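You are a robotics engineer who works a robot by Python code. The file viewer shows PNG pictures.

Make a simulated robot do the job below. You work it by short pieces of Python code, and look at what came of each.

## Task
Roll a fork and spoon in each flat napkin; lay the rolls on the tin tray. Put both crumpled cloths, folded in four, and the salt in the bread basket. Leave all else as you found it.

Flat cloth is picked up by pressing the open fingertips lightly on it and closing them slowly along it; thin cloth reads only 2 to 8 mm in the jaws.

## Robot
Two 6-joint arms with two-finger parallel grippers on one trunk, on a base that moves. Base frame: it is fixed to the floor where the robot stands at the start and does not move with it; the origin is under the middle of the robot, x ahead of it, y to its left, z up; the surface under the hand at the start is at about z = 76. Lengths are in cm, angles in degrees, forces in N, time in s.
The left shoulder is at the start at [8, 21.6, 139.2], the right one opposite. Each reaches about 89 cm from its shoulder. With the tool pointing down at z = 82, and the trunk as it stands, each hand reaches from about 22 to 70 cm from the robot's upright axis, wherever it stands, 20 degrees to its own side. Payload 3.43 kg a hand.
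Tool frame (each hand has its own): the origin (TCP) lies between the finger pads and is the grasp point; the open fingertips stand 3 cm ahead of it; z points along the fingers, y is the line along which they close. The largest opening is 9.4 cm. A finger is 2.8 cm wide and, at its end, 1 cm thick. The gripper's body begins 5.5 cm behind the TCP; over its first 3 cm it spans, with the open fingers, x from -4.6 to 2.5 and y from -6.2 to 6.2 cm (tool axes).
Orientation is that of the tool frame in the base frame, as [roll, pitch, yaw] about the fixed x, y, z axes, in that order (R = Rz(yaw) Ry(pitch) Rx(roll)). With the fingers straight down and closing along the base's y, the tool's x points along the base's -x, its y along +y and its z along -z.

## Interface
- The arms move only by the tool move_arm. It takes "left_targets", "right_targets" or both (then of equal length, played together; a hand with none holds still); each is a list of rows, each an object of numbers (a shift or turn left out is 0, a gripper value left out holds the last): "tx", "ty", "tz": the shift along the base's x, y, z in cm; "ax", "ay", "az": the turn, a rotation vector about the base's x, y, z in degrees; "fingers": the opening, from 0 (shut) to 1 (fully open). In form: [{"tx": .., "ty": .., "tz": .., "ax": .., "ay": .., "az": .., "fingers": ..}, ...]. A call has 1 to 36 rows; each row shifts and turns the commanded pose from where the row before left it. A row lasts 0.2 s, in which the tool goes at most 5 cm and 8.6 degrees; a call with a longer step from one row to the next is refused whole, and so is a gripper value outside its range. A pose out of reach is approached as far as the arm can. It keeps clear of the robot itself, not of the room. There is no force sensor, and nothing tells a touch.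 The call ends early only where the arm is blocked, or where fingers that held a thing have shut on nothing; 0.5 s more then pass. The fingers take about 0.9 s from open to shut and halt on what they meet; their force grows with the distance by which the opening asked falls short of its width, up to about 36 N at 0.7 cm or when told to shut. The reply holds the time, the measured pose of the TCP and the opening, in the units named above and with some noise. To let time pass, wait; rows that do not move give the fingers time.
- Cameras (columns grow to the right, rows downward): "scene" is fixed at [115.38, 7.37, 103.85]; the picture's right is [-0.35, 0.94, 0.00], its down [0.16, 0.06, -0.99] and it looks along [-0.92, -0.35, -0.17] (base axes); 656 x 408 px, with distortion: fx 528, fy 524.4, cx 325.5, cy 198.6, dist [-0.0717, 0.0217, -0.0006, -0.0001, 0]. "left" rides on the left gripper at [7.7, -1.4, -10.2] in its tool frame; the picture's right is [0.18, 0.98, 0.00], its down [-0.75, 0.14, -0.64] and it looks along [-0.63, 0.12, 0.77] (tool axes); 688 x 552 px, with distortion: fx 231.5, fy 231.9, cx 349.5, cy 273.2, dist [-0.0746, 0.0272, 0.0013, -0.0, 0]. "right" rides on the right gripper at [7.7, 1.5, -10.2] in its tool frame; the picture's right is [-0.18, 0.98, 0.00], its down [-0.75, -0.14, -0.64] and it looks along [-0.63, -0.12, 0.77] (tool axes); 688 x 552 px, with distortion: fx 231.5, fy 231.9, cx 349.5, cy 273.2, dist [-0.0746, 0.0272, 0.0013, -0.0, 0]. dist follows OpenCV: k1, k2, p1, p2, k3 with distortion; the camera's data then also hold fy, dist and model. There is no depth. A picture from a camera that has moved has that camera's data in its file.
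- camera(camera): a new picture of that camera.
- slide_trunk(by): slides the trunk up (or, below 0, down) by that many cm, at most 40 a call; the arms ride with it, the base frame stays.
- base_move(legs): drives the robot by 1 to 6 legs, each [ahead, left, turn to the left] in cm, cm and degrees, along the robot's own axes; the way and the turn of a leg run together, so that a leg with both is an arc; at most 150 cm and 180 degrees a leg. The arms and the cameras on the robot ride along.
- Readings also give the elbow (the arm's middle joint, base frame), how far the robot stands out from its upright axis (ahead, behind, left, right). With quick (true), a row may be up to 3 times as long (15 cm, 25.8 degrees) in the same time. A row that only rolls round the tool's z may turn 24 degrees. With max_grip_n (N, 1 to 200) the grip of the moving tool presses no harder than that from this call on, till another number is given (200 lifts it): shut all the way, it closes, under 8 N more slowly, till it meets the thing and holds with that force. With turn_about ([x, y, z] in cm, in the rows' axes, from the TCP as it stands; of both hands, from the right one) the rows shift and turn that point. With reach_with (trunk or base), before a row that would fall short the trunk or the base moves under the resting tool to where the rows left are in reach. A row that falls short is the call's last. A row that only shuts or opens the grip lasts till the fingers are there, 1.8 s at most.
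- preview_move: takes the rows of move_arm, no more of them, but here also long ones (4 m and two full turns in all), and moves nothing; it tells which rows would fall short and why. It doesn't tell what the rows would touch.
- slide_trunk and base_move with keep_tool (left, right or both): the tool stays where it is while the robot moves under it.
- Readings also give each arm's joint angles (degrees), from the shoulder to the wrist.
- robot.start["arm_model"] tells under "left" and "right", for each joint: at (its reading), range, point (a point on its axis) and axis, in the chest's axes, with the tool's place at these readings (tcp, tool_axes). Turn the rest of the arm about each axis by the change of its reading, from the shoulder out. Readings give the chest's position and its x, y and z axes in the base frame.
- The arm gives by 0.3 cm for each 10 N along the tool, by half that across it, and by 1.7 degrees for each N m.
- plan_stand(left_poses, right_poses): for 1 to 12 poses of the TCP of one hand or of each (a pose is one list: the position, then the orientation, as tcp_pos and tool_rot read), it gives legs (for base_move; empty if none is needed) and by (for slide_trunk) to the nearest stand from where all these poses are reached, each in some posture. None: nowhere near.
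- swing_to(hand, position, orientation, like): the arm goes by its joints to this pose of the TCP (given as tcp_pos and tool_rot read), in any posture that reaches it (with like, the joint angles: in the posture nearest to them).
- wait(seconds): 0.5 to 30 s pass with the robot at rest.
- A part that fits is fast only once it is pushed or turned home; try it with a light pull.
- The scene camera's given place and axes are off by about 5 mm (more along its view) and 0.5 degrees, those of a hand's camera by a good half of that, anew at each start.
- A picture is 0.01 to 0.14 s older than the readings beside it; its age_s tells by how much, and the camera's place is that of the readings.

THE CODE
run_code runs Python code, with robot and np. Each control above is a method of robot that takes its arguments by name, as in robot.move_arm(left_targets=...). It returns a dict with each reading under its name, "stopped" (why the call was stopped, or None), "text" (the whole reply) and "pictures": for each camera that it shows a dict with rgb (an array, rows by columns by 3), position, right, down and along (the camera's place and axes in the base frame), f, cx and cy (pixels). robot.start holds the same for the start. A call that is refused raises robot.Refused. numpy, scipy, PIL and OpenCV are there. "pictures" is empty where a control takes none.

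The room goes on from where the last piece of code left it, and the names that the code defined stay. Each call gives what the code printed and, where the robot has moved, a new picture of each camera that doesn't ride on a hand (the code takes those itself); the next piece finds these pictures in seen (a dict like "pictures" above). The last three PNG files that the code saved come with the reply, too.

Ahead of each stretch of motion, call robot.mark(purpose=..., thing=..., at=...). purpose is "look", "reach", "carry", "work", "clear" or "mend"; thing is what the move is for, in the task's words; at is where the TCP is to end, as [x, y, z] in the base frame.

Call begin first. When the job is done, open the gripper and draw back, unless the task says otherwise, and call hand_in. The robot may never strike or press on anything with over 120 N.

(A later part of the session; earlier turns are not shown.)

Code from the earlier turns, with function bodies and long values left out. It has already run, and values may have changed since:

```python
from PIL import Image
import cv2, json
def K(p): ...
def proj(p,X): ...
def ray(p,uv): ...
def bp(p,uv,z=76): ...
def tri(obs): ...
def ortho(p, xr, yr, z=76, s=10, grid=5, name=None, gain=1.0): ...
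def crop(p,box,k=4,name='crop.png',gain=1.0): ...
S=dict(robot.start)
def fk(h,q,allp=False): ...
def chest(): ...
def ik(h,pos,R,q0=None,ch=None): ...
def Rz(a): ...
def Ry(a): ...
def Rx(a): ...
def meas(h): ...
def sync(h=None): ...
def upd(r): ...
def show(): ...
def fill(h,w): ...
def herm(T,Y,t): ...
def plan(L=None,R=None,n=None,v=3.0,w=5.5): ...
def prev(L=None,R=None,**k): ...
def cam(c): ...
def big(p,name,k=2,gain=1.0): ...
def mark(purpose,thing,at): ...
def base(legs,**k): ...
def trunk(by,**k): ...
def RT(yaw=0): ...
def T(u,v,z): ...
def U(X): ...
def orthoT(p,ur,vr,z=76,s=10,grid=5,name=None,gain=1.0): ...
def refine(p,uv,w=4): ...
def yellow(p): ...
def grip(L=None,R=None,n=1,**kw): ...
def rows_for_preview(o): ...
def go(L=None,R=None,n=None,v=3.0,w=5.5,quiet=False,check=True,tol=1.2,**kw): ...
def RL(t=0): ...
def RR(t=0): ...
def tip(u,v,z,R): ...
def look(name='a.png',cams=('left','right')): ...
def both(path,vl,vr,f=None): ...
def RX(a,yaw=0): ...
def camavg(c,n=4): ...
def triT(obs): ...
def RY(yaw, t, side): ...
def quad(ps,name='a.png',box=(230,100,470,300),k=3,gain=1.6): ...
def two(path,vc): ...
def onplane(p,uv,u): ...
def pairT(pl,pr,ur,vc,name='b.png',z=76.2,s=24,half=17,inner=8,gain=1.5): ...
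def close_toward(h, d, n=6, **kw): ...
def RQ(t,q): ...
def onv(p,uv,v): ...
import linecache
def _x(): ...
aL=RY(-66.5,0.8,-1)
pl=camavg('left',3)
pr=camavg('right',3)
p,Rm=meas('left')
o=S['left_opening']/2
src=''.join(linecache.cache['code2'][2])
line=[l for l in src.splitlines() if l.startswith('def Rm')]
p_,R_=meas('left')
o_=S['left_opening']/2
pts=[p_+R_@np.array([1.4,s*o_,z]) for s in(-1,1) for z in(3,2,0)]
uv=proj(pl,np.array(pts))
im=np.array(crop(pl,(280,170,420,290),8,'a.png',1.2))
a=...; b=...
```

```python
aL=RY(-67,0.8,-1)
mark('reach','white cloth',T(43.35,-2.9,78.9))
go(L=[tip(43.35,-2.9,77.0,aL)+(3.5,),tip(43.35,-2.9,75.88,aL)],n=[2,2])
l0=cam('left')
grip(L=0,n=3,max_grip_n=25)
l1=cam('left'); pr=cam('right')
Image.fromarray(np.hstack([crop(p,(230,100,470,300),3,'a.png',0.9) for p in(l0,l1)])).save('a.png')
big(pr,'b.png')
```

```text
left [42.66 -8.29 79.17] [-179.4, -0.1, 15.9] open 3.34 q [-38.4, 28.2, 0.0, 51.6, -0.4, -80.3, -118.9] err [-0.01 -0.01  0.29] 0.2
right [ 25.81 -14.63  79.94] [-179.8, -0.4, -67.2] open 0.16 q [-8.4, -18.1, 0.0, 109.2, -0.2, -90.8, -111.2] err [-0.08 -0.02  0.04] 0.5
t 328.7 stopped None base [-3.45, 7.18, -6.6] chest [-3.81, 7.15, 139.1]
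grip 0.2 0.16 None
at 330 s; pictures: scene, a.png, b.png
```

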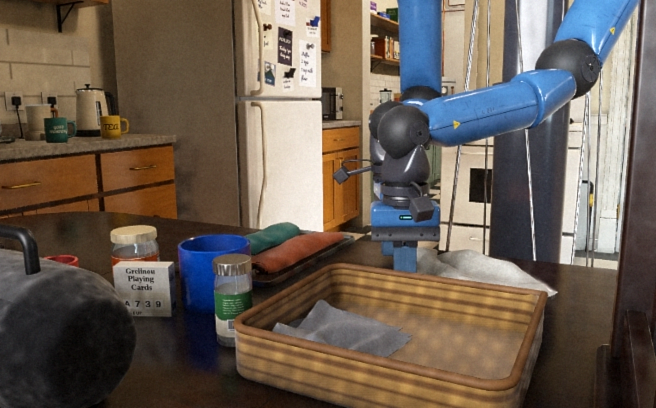

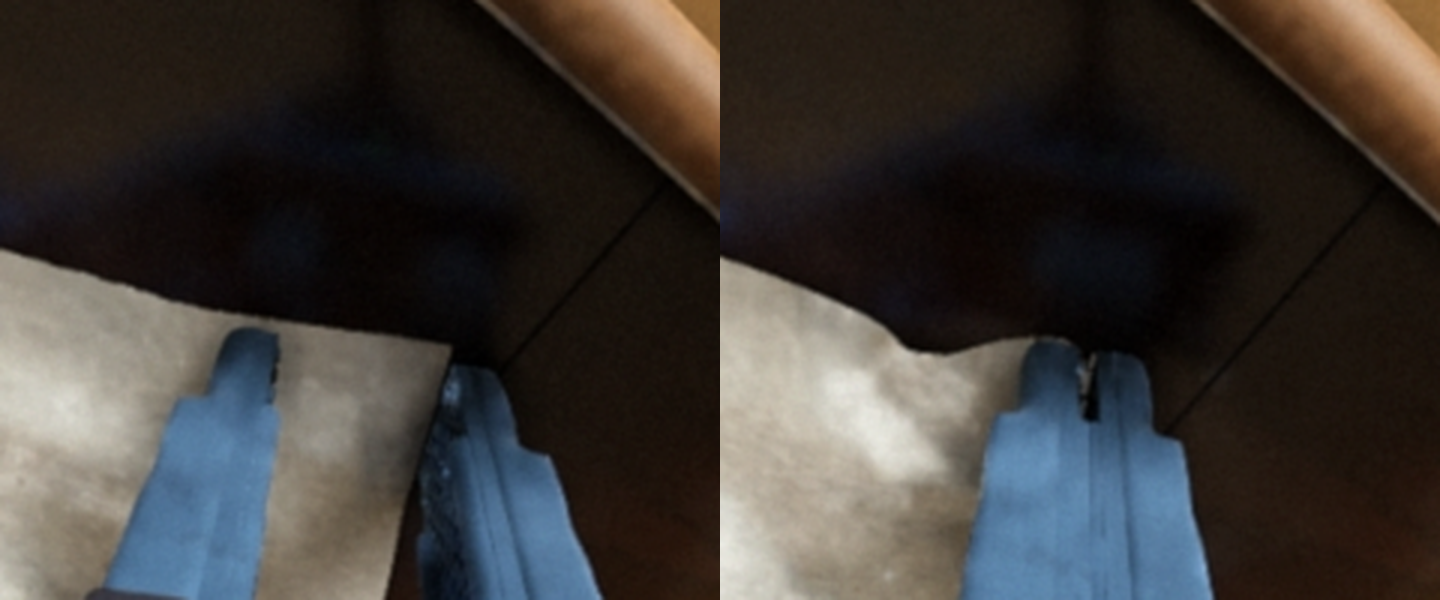

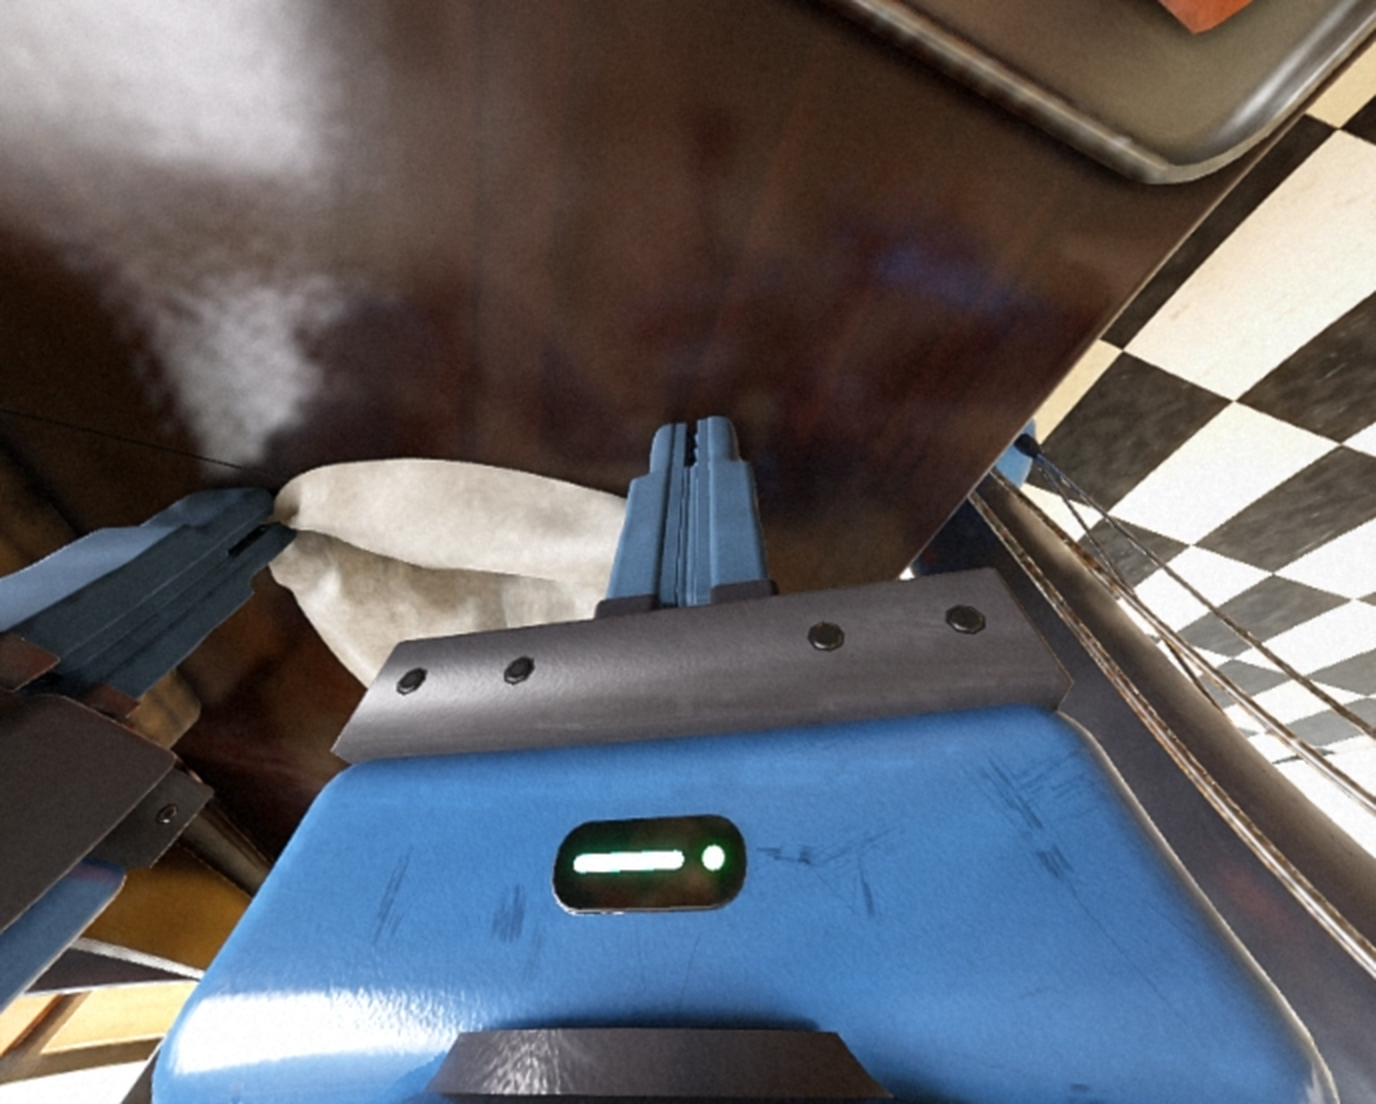

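```python
vc=4.0
Lp=[tip(42.5,0,80,RY(-52,0,-1)),tip(41,8,88,RY(-20,-14,-1)),tip(42,vc+10.3,97,RL(-30)),tip(44,vc+10.5,104,RL(-38))]
Rp=[tip(29,-11.3,80,RY(15,-2,1)),tip(35,-10,88,RY(0,-14,1)),tip(41,vc-10.3,97,RR(-30)),tip(44,vc-10.5,104,RR(-38))]
print([round(float(np.linalg.norm((a[0]+3*a[1][:,2])-(b[0]+3*b[1][:,2]))),1) for a,b in zip(Lp,Rp)])
mark('work','white cloth',Rp[-1][0])
go(L=Lp,R=Rp,n=[4,5,5,4])
pl=cam('left');pr=cam('right')
Image.fromarray(np.hstack([pl['rgb'],pr['rgb']])).save('a.png')
crop(camavg('scene',2),(330,80,640,330),4,'c.png',1.0)
```

```text
[17.6, 19.0, 20.6, 21.0]
left [ 43.54   9.26 106.32] [142.0, -0.1, 82.7] open 0.21 q [-27.9, 0.7, 0.0, 133.7, -16.7, -99.3, -70.7] err [-0.08  0.08 -0.04] 0.2
right [ 41.03 -11.71 106.36] [-142.0, 0.1, -97.2] open 0.18 q [-17.6, -2.4, 0.0, 137.4, -11.0, -98.2, -77.1] err [ 0.   -0.05 -0.  ] 0.1
t 334.2 stopped None base [-3.45, 7.17, -6.6] chest [-3.66, 7.09, 139.08]
at 335 s; pictures: scene, a.png, c.png
```

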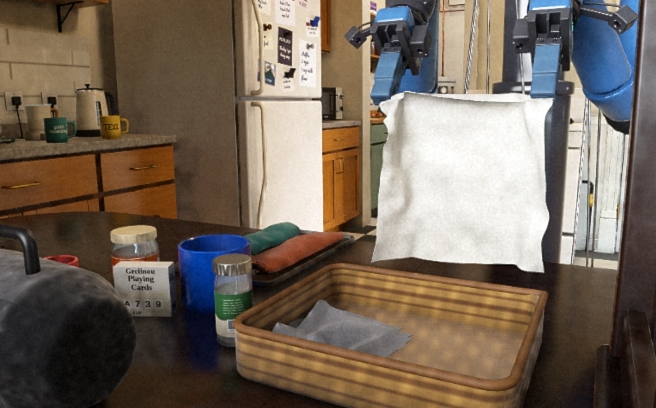

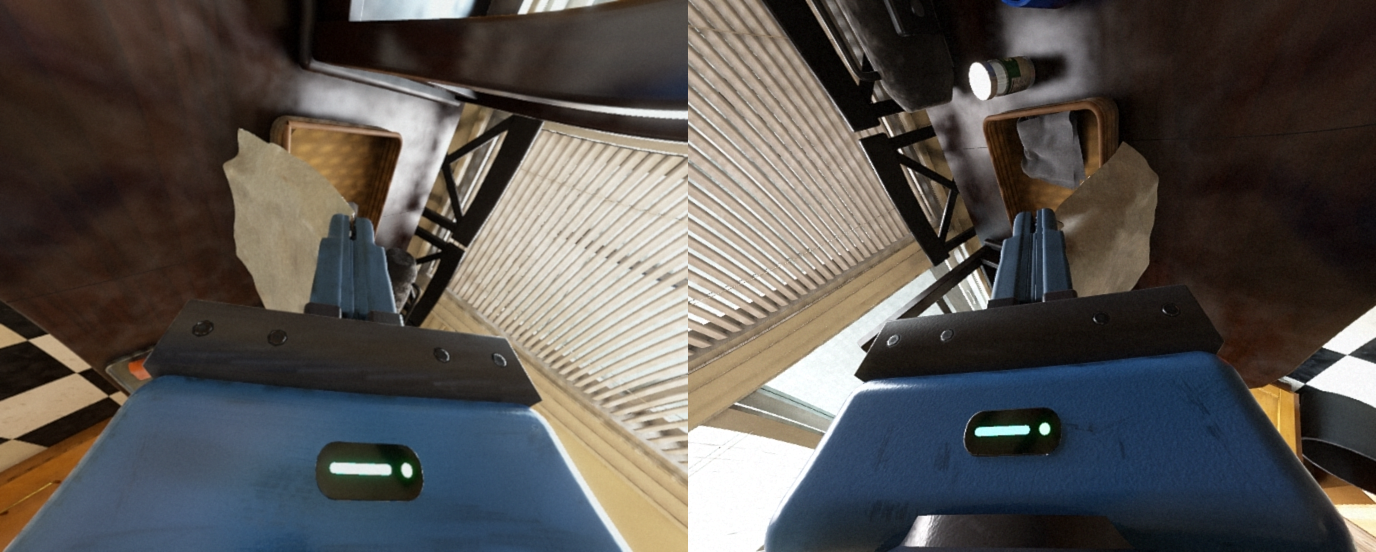

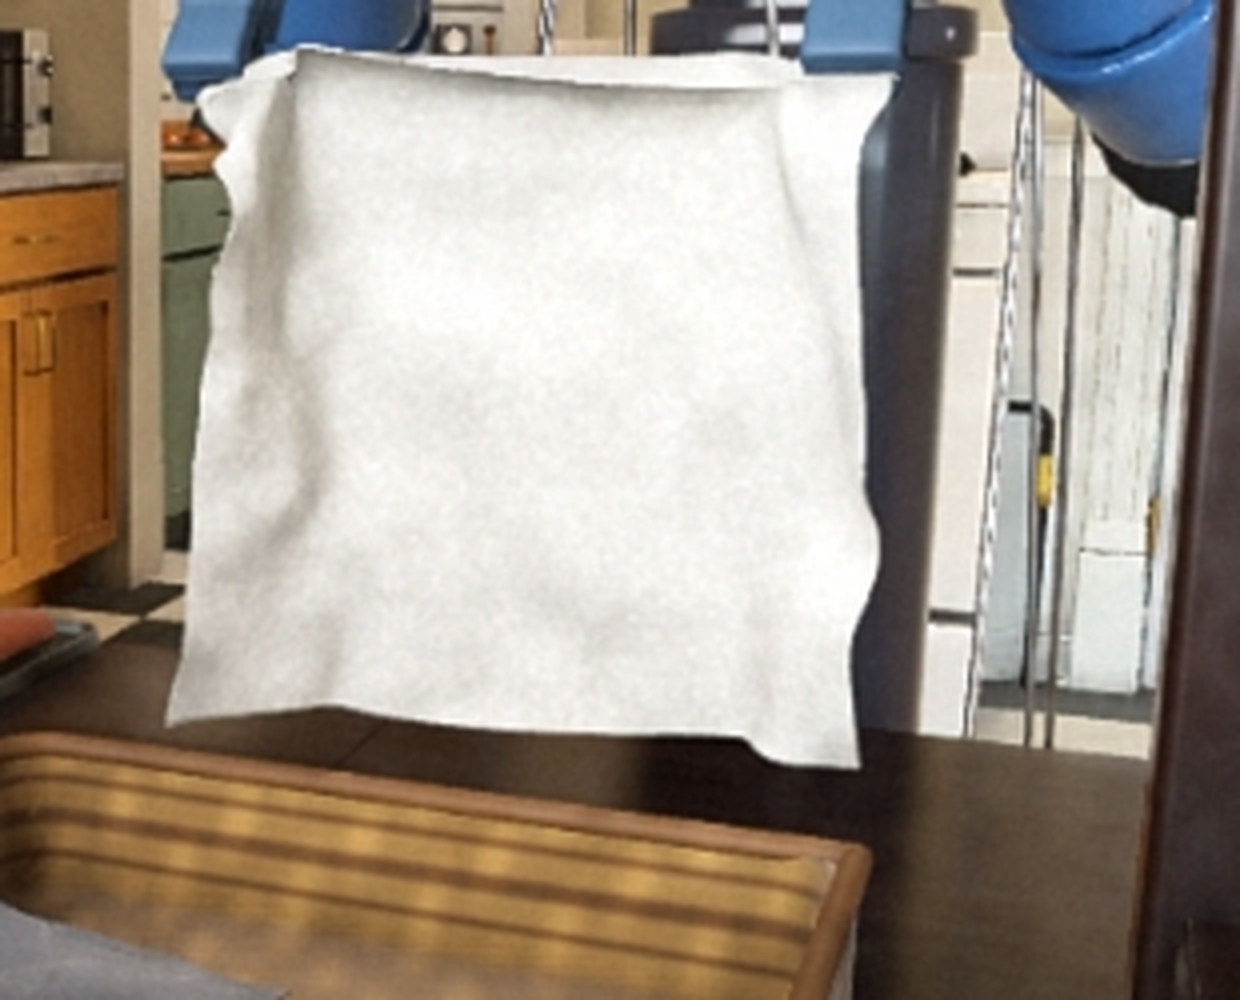

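```python
ps=camavg('scene',2)
for uv in [(238,129),(224,164)]: print('L',triT([(ps,(545,272)),(pl,uv)]))
for uv in [(434,142),(472,177)]: print('R',triT([(ps,(371.8,261.3)),(pr,uv)]))
for uv in [(545,272),(371.8,261.3),(450,260),(553,99),(379,104),(404,92),(470,100)]: print(uv,onplane(ps,uv,43.5))
Image.fromarray(np.hstack([crop(pl,(200,100,420,320),3,'a.png',1.3),crop(pr,(280,100,500,320),3,'a.png',1.3)])).save('a.png')
```

```text
L (array([43.54, 16.57, 83.06]), [array([-0.8, -0.3]), array([-0.2, -1.1])])
L (array([41.5 , 14.72, 83.01]), [array([-14. ,  -5.9]), array([ -3.4, -18.5])])
R (array([46.93, -6.56, 82.24]), [array([-3.5,  0.1]), array([1.4, 3.9])])
R (array([43.11, -5.08, 81.94]), [array([16. , -3.3]), array([ -5.5, -19.1])])
(545, 272) [43.5 16.7 83. ]
(371.8, 261.3) [43.5 -7.4 81.2]
(450, 260) [43.5  4.3 82.9]
(553, 99) [ 43.5  16.2 105. ]
(379, 104) [ 43.5  -6.6 104.3]
(404, 92) [ 43.5  -3.  106. ]
(470, 100) [ 43.5   6.1 104.8]
at 336 s; pictures: a.png
```

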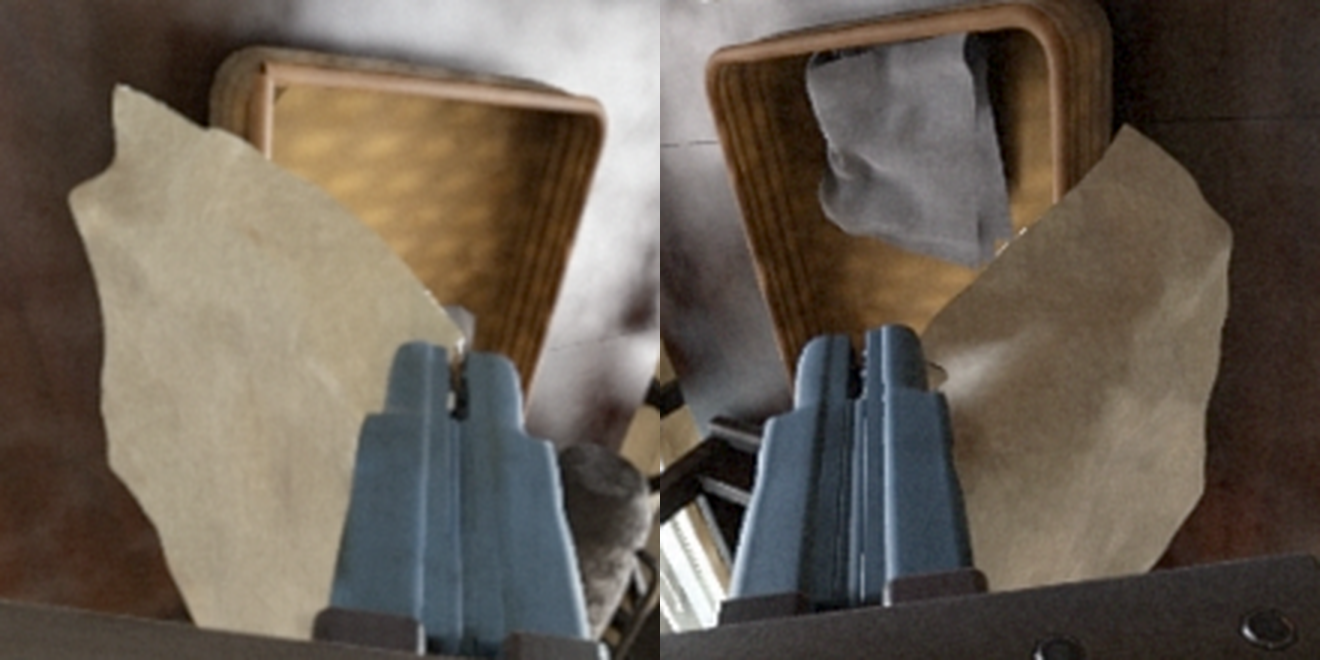

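```python
mark('work','white cloth',T(27,-7,86.5))
go(**two([(43.3,99.3,-36,21.6),(37,91.8,-28,21.9),(27.5,83.6,-15,22.0)],vc),n=[4,4,6])
pl=camavg('left',2);pr=camavg('right',2)
Image.fromarray(np.hstack([pl['rgb'],pr['rgb']])).save('a.png')
pairT(pl,pr,(22,50),vc,'b.png',z=76.15,gain=1.0)
crop(camavg('scene',2),(330,170,620,320),4,'c.png',1.0)
```

```text
left [28.27 11.62 86.54] [164.9, 0.2, 82.7] open 0.21 q [-36.4, -21.2, 0.0, 122.1, -8.6, -88.5, -54.8] err [-0.1   0.04  0.04] 0.3
right [ 25.6  -10.27  86.54] [-164.8, 0.1, -96.9] open 0.18 q [-23.5, -26.0, 0.0, 125.3, -6.0, -85.2, -66.5] err [-0.05 -0.02  0.04] 0.3
t 339.5 stopped None base [-3.45, 7.17, -6.6] chest [-3.7, 7.09, 139.08]
at 340 s; pictures: scene, a.png, b.png, c.png
```

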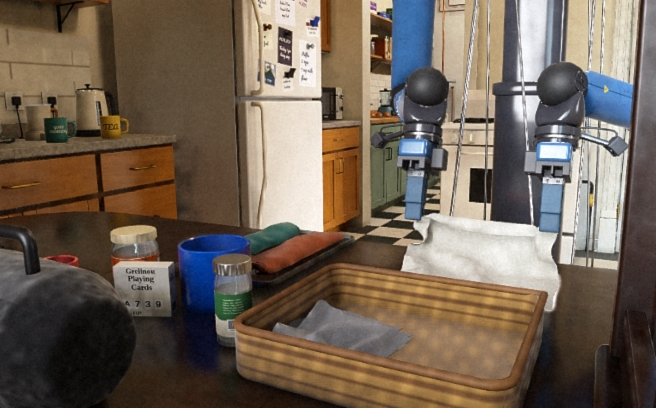

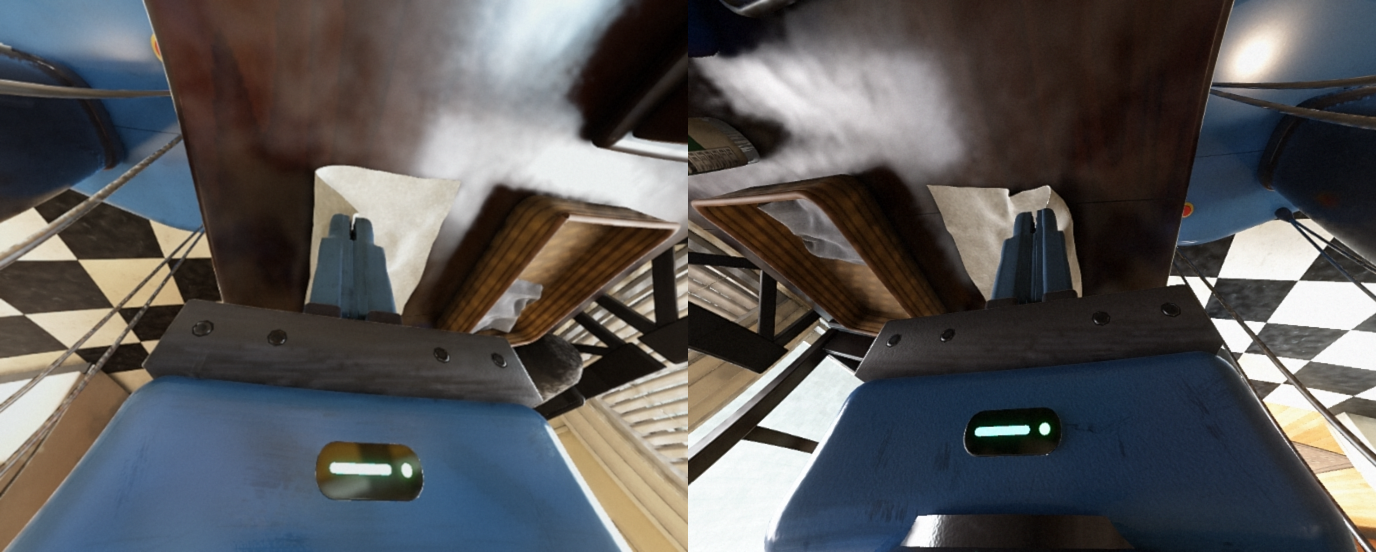

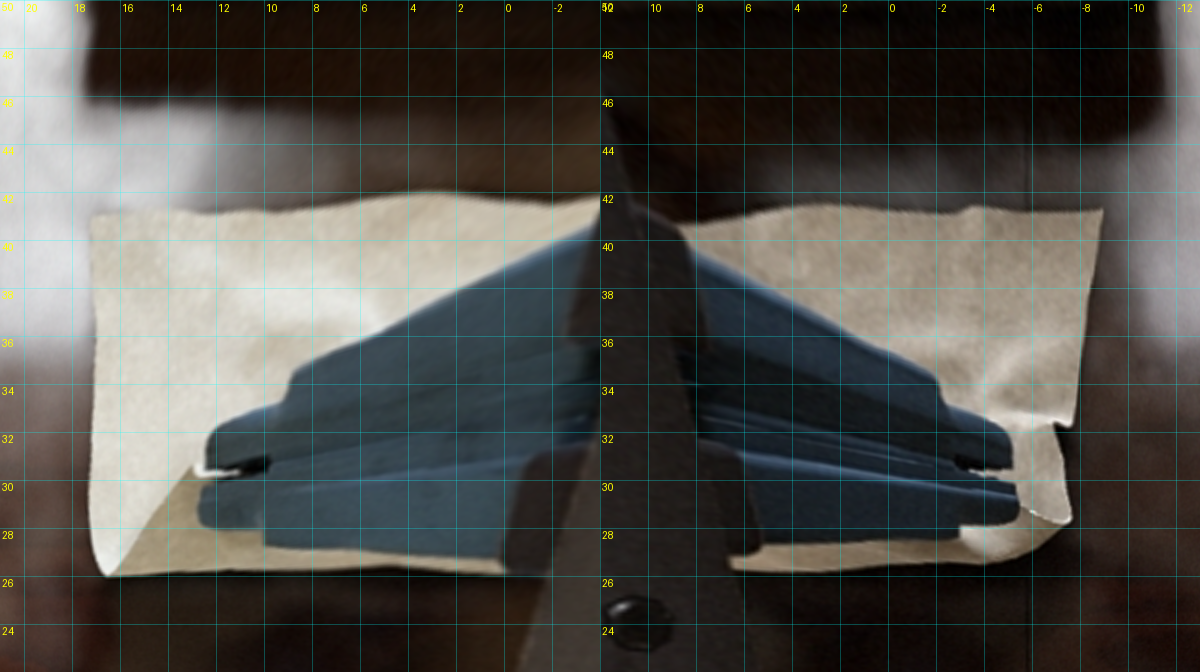

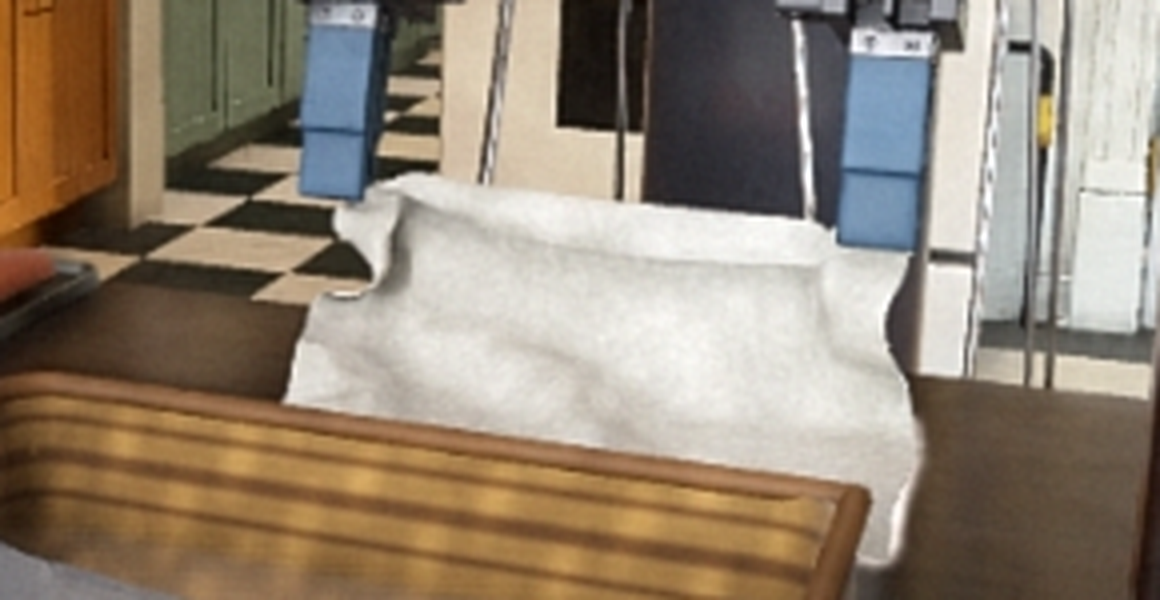

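```python
vc=3.8
mark('work','white cloth',T(37.6,-7.7,79.9))
go(**two([(31.5,84,-15,22.6),(36.3,81.5,-15,22.9),(38.7,78.3,-13,23.0),(38.2,76.9,-8,23.0)],vc),n=[3,3,3,3])
pl=camavg('left',2);pr=camavg('right',2)
Image.fromarray(np.hstack([pl['rgb'],pr['rgb']])).save('a.png')
pairT(pl,pr,(22,50),vc,'b.png',z=76.3,gain=1.0)
crop(camavg('scene',2),(330,170,620,320),4,'c.png',1.0)
```

```text
left [39.29 10.43 79.9 ] [171.5, 0.7, 82.5] open 0.21 q [-22.5, -2.7, 0.0, 94.8, -2.5, -84.0, -68.1] err [-0.09 -0.08  0.03] 0.9
right [ 36.61 -12.17  80.05] [-171.5, 0.5, -96.9] open 0.18 q [-12.5, -5.6, 0.0, 98.0, -1.3, -84.1, -77.2] err [0.07 0.14 0.18] 0.7
t 342.7 stopped None base [-3.45, 7.17, -6.6] chest [-3.72, 7.13, 139.08]
at 343 s; pictures: scene, a.png, b.png, c.png
```

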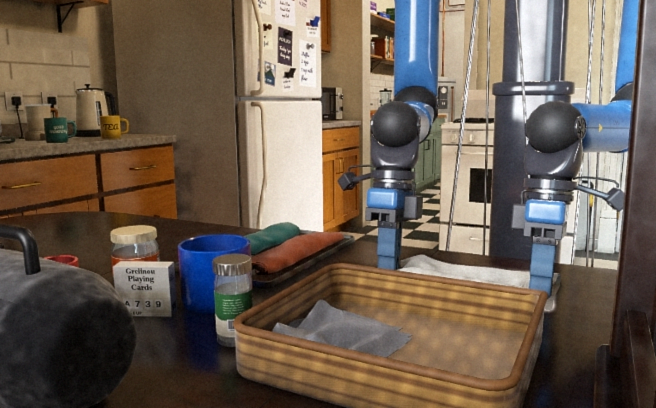

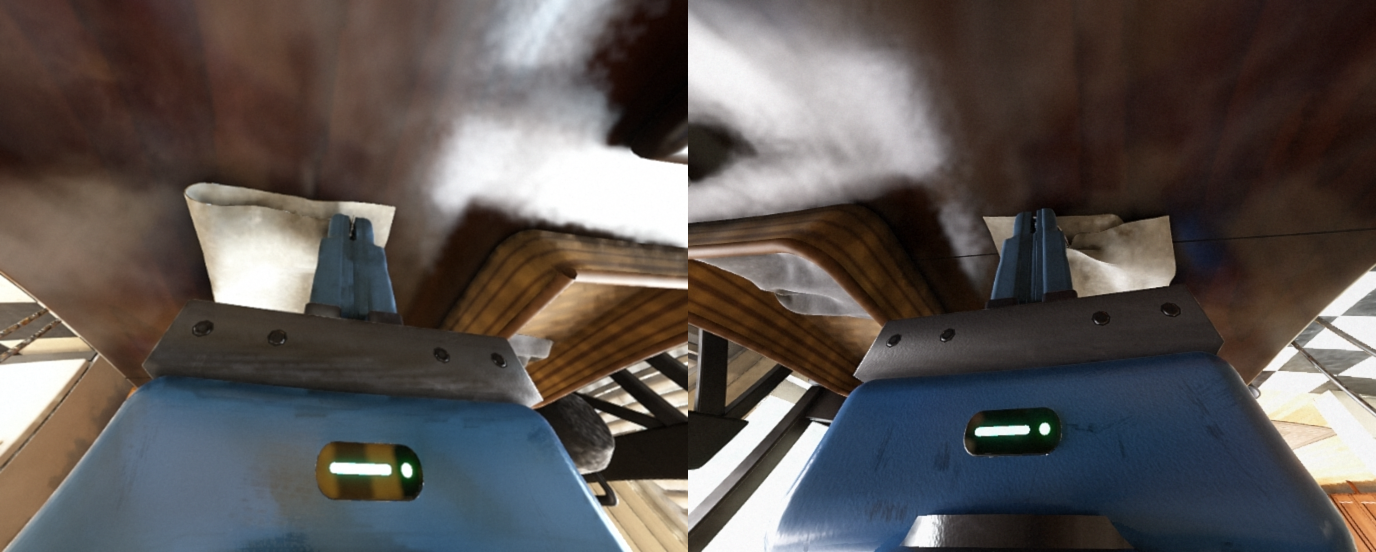

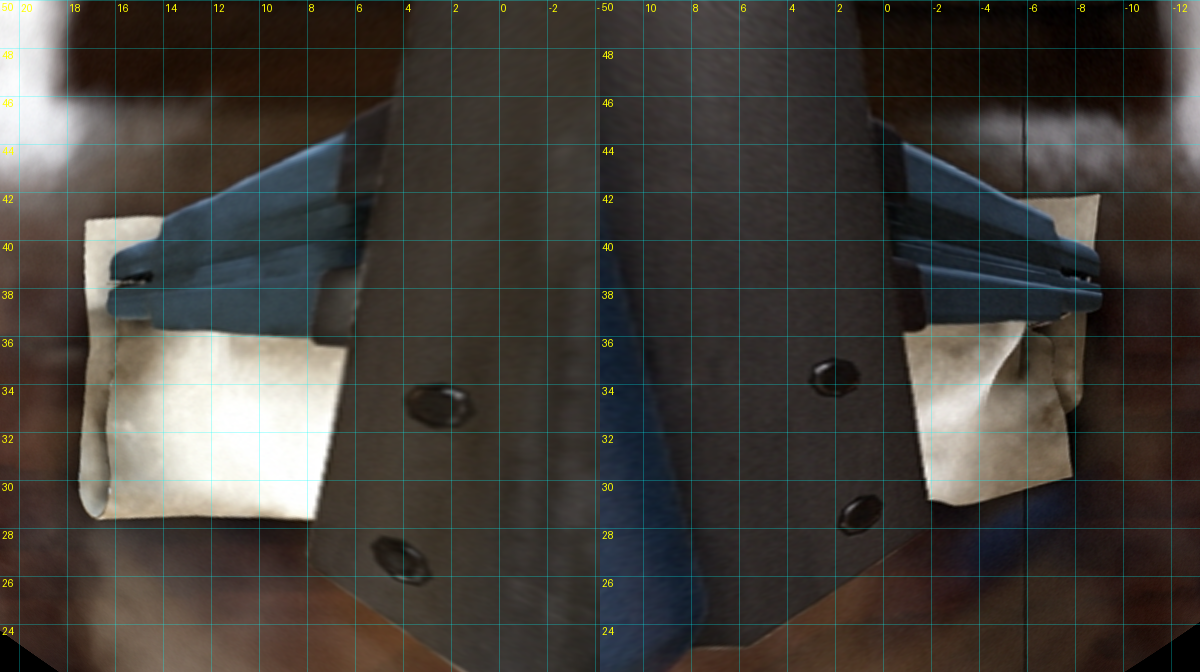

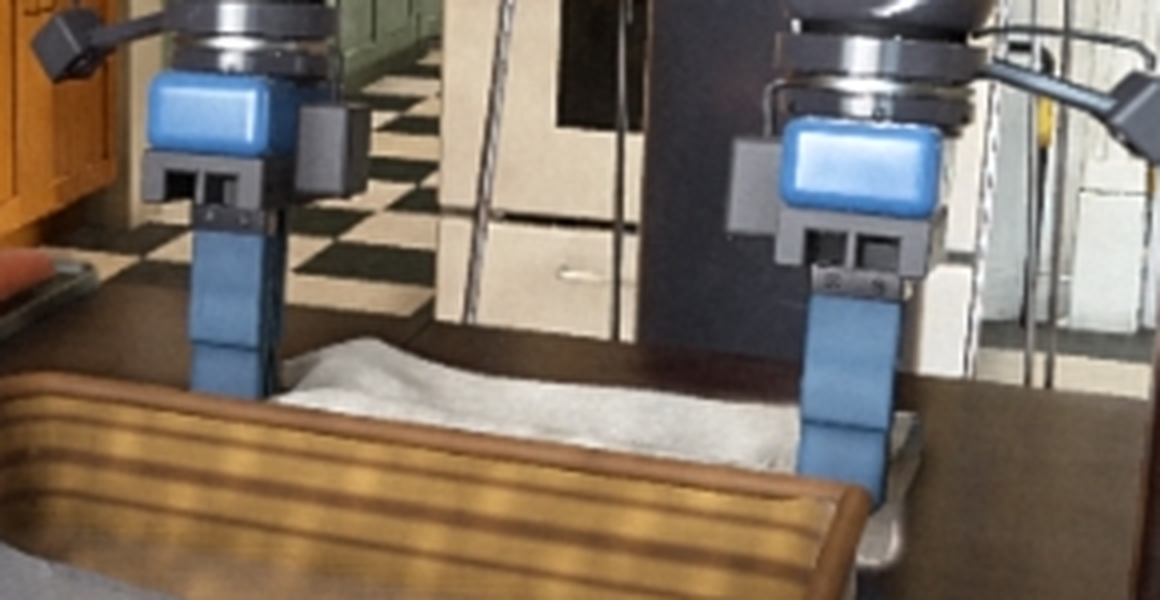

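```python
pr=camavg('right',4)
crop(pr,(280,190,500,310),6,'a.png',1.2)
crop(pl,(170,170,410,310),5,'b.png',1.0)
```

```text
at 343 s; pictures: a.png, b.png
```

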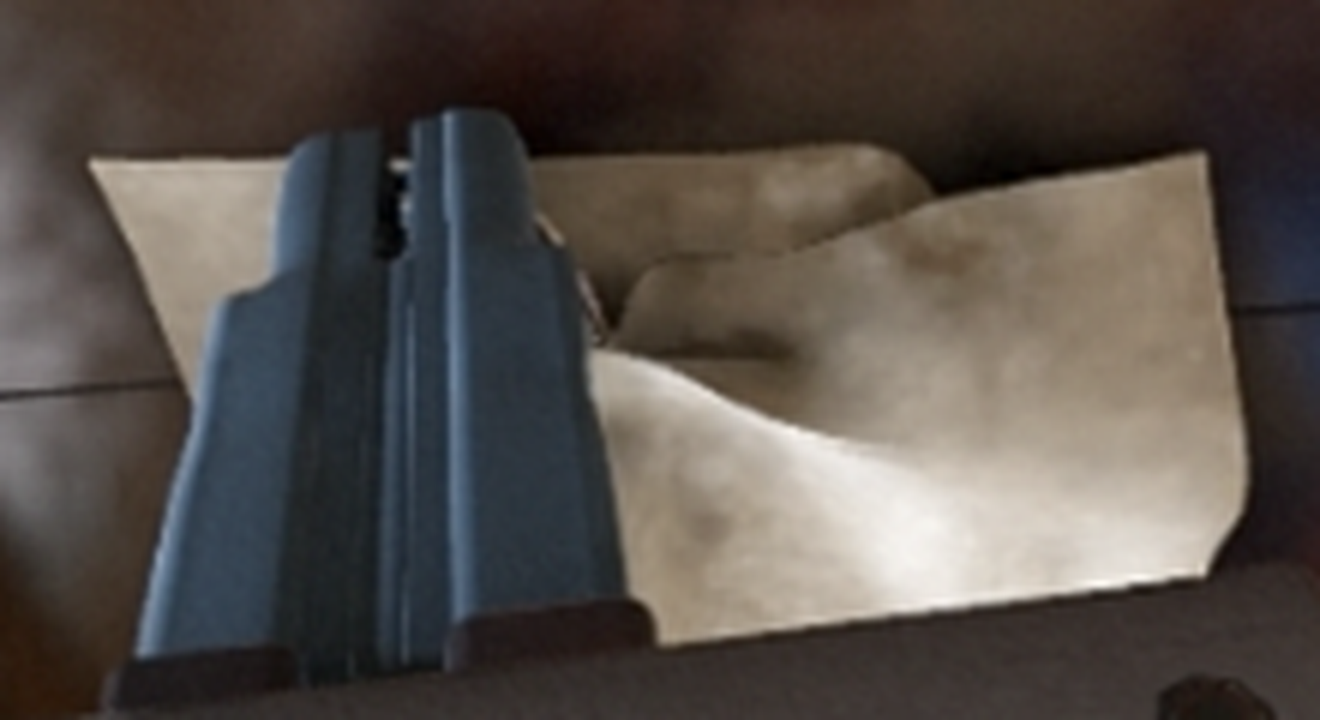

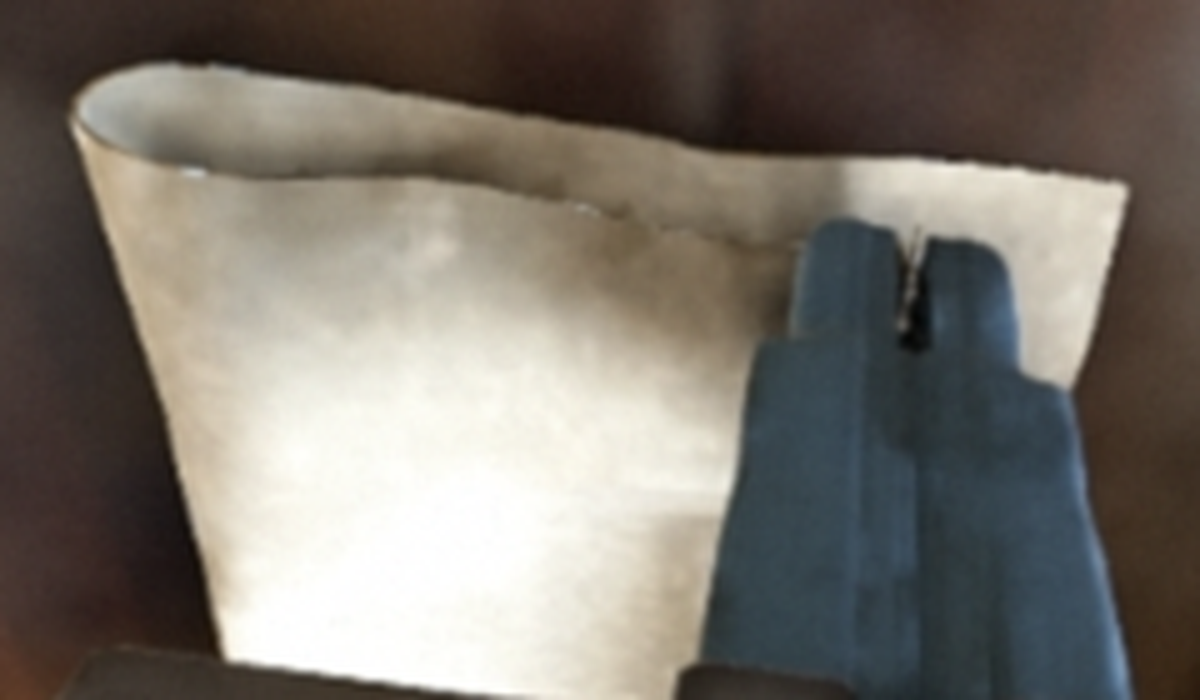

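```python
mark('clear','white cloth',T(40,-7.7,83))
go(L=[tip(38.6,15.2,76.6,RL(-2))+(1.0,),tip(39.8,15.2,76.6,RL(0))+(3.4,)],R=[tip(39.3,-7.6,76.75,RR(-2))+(1.0,),tip(40.8,-7.6,76.6,RR(0))+(3.4,)],n=[3,4],quiet=True)
mark('reach','white cloth',T(35,15.4,82))
go(L=[(T(39.8,15.2,83),),(T(36,15.4,84.5),RT(-40),3.8),tip(35,15.4,80,RX(-1.8))],R=[(T(40.8,-7.8,83),),(T(37,-13,87),RT(70)),(T(34,-18,89),RT(55))],n=[3,6,5],w=8)
pl=camavg('left',3);pr=camavg('right',3)
Image.fromarray(np.hstack([pl['rgb'],pr['rgb']])).save('a.png')
a=orthoT(pl,(24,46),(-12,22),z=76.4,s=30,grid=2,name='b.png',gain=1.0)
crop(camavg('scene',2),(330,170,620,320),4,'c.png',1.0)
```

```text
left [36.62 11.05 82.97] [-178.3, 0.0, 172.7] open 3.75 q [-21.3, -2.8, 0.0, 100.8, 1.6, -97.4, 21.0] err [-0.03  0.   -0.03] 0.2
right [ 31.51 -22.11  89.01] [-179.9, -0.1, -132.3] open 3.36 q [6.1, -6.9, 0.0, 115.9, -0.1, -109.0, -60.6] err [-0.   -0.05  0.01] 0.2
t 348.4 stopped None base [-3.45, 7.17, -6.6] chest [-3.68, 7.08, 139.08]
at 348 s; pictures: scene, a.png, b.png, c.png
```

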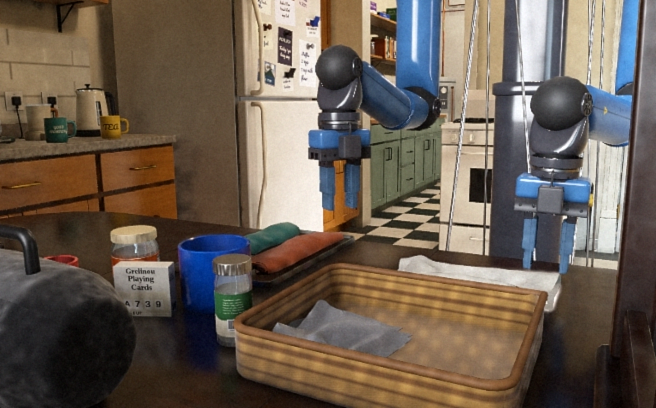

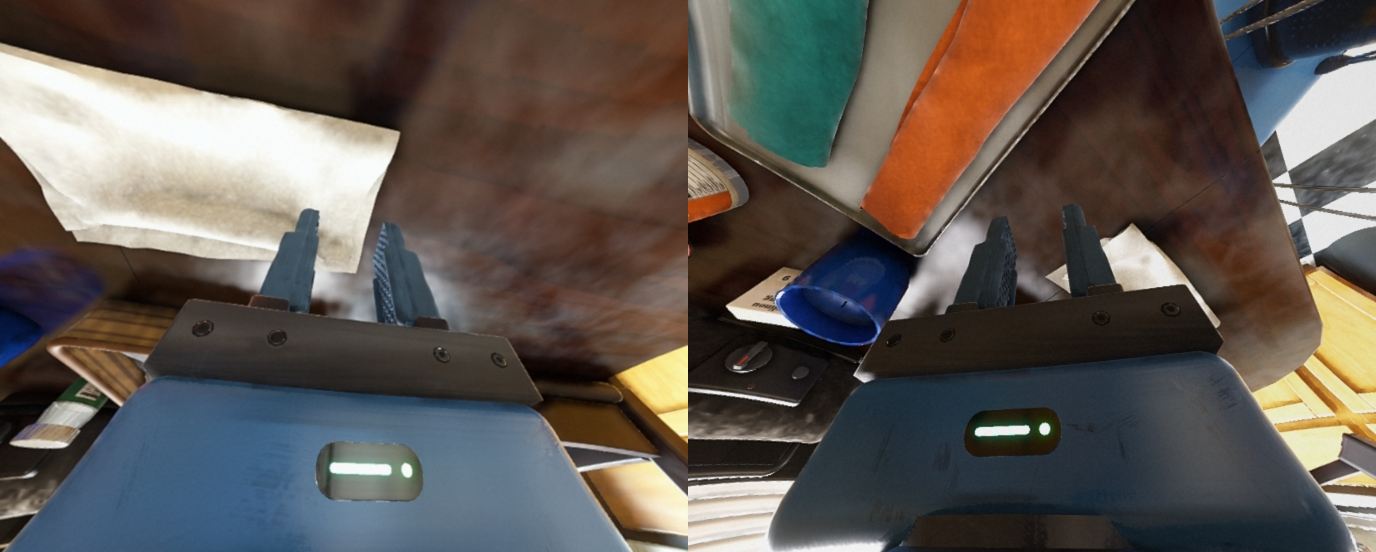

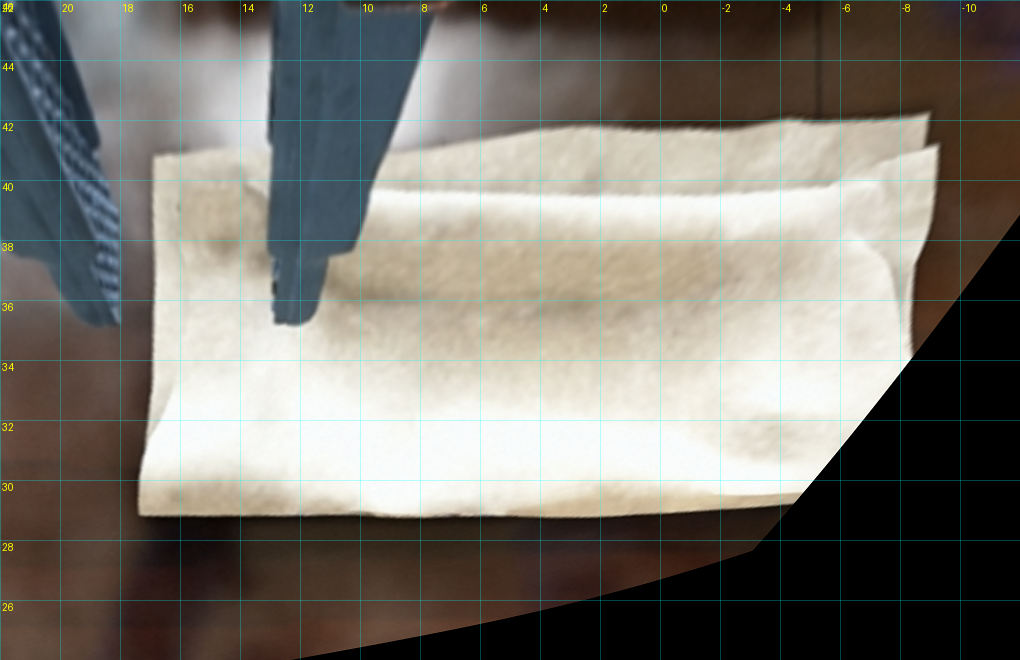

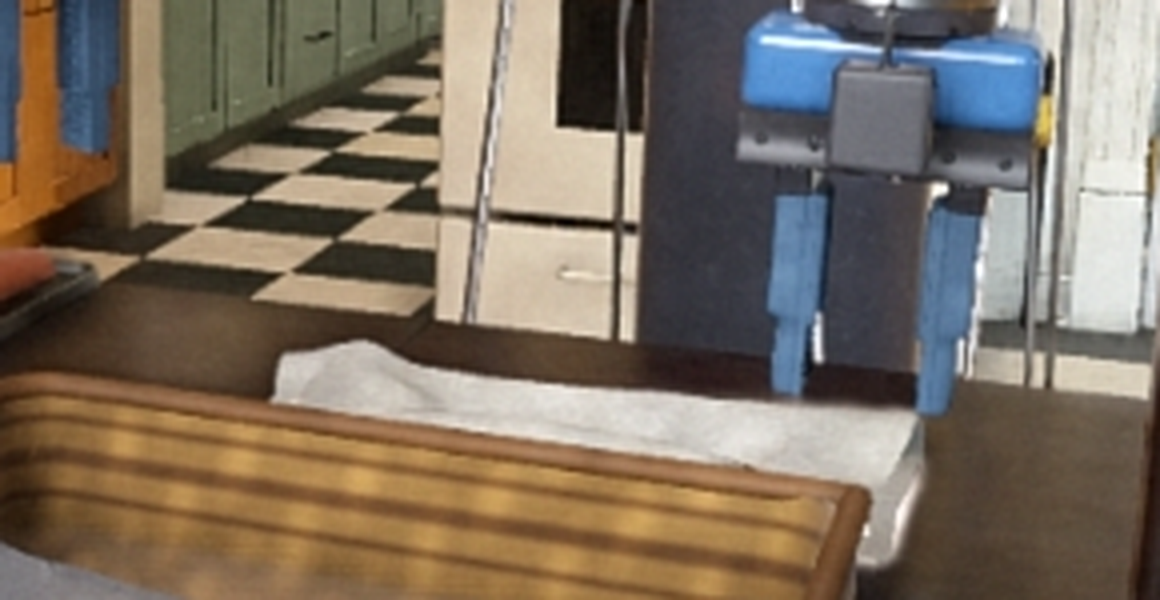

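```python
a=RX(-1.8)
go(L=[tip(34.9,15.15,77.0,a),tip(34.9,15.15,75.88,a)],n=[2,2],quiet=True)
l0=cam('left')
grip(L=0,n=3,max_grip_n=25)
l1=cam('left')
Image.fromarray(np.hstack([crop(p,(230,100,470,300),3,'a.png',0.8) for p in(l0,l1)])).save('a.png')
```

```text
grip 0.23 3.36 None
at 352 s; pictures: scene, a.png
```

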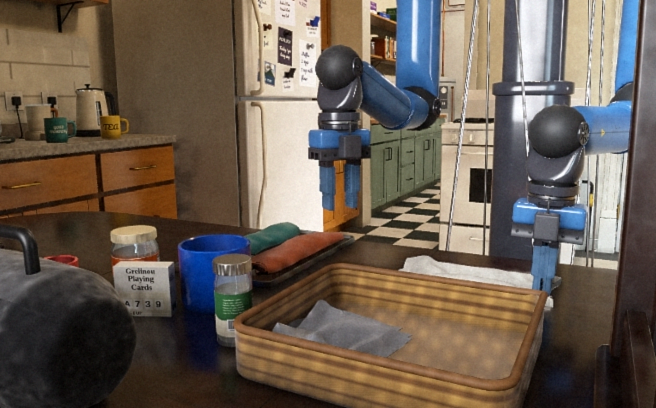

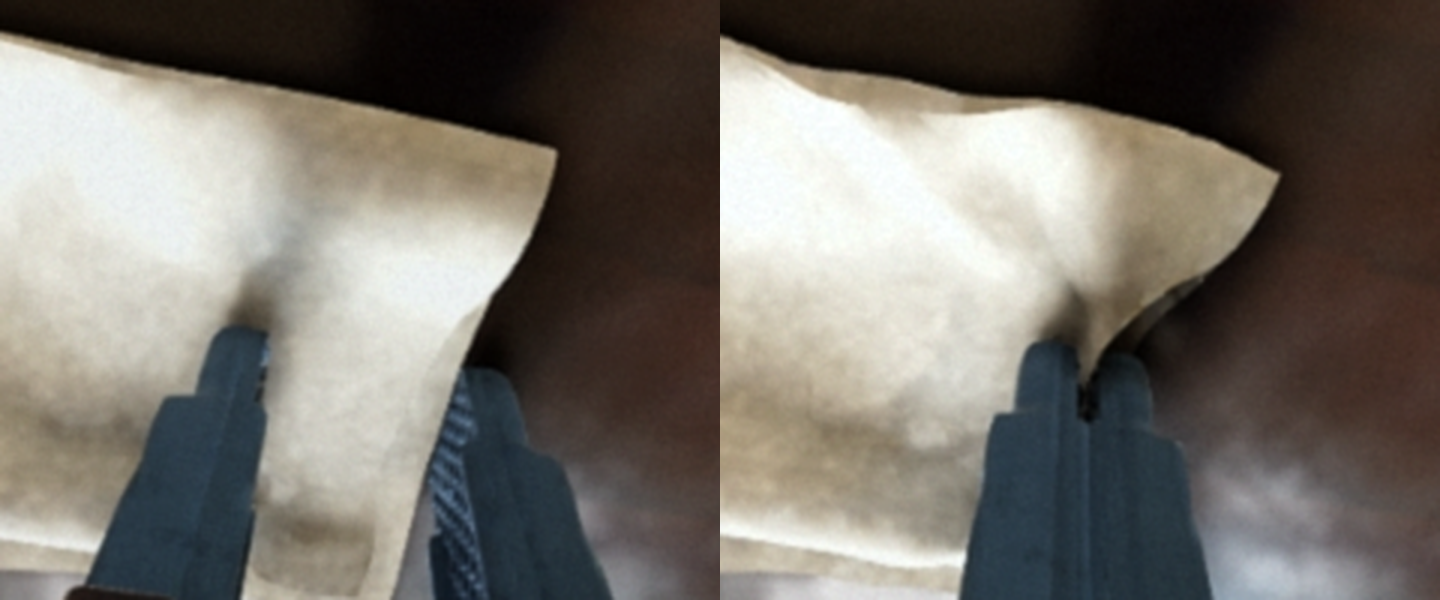

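```python
l1=camavg('left',5)
crop(l1,(290,140,440,290),8,'a.png',1.3)
crop(camavg('scene',4),(490,240,590,330),10,'c.png',1.0)
show()
```

```text
left [36.52 10.78 79.18] [-178.1, 0.2, 172.7] open 0.23 q [-21.6, -2.6, 0.0, 93.7, 1.7, -90.4, 21.1] err [ 0.   -0.03  0.3 ] 0.3
right [ 31.45 -22.11  89.02] [-179.9, -0.1, -132.2] open 3.36 q [6.1, -6.9, 0.0, 115.9, -0.1, -109.0, -60.7] err [-0.06 -0.05  0.02] 0.2
t 352.0 stopped None base [-3.45, 7.17, -6.6] chest [-3.77, 7.07, 139.08]
at 352 s; pictures: a.png, c.png
```

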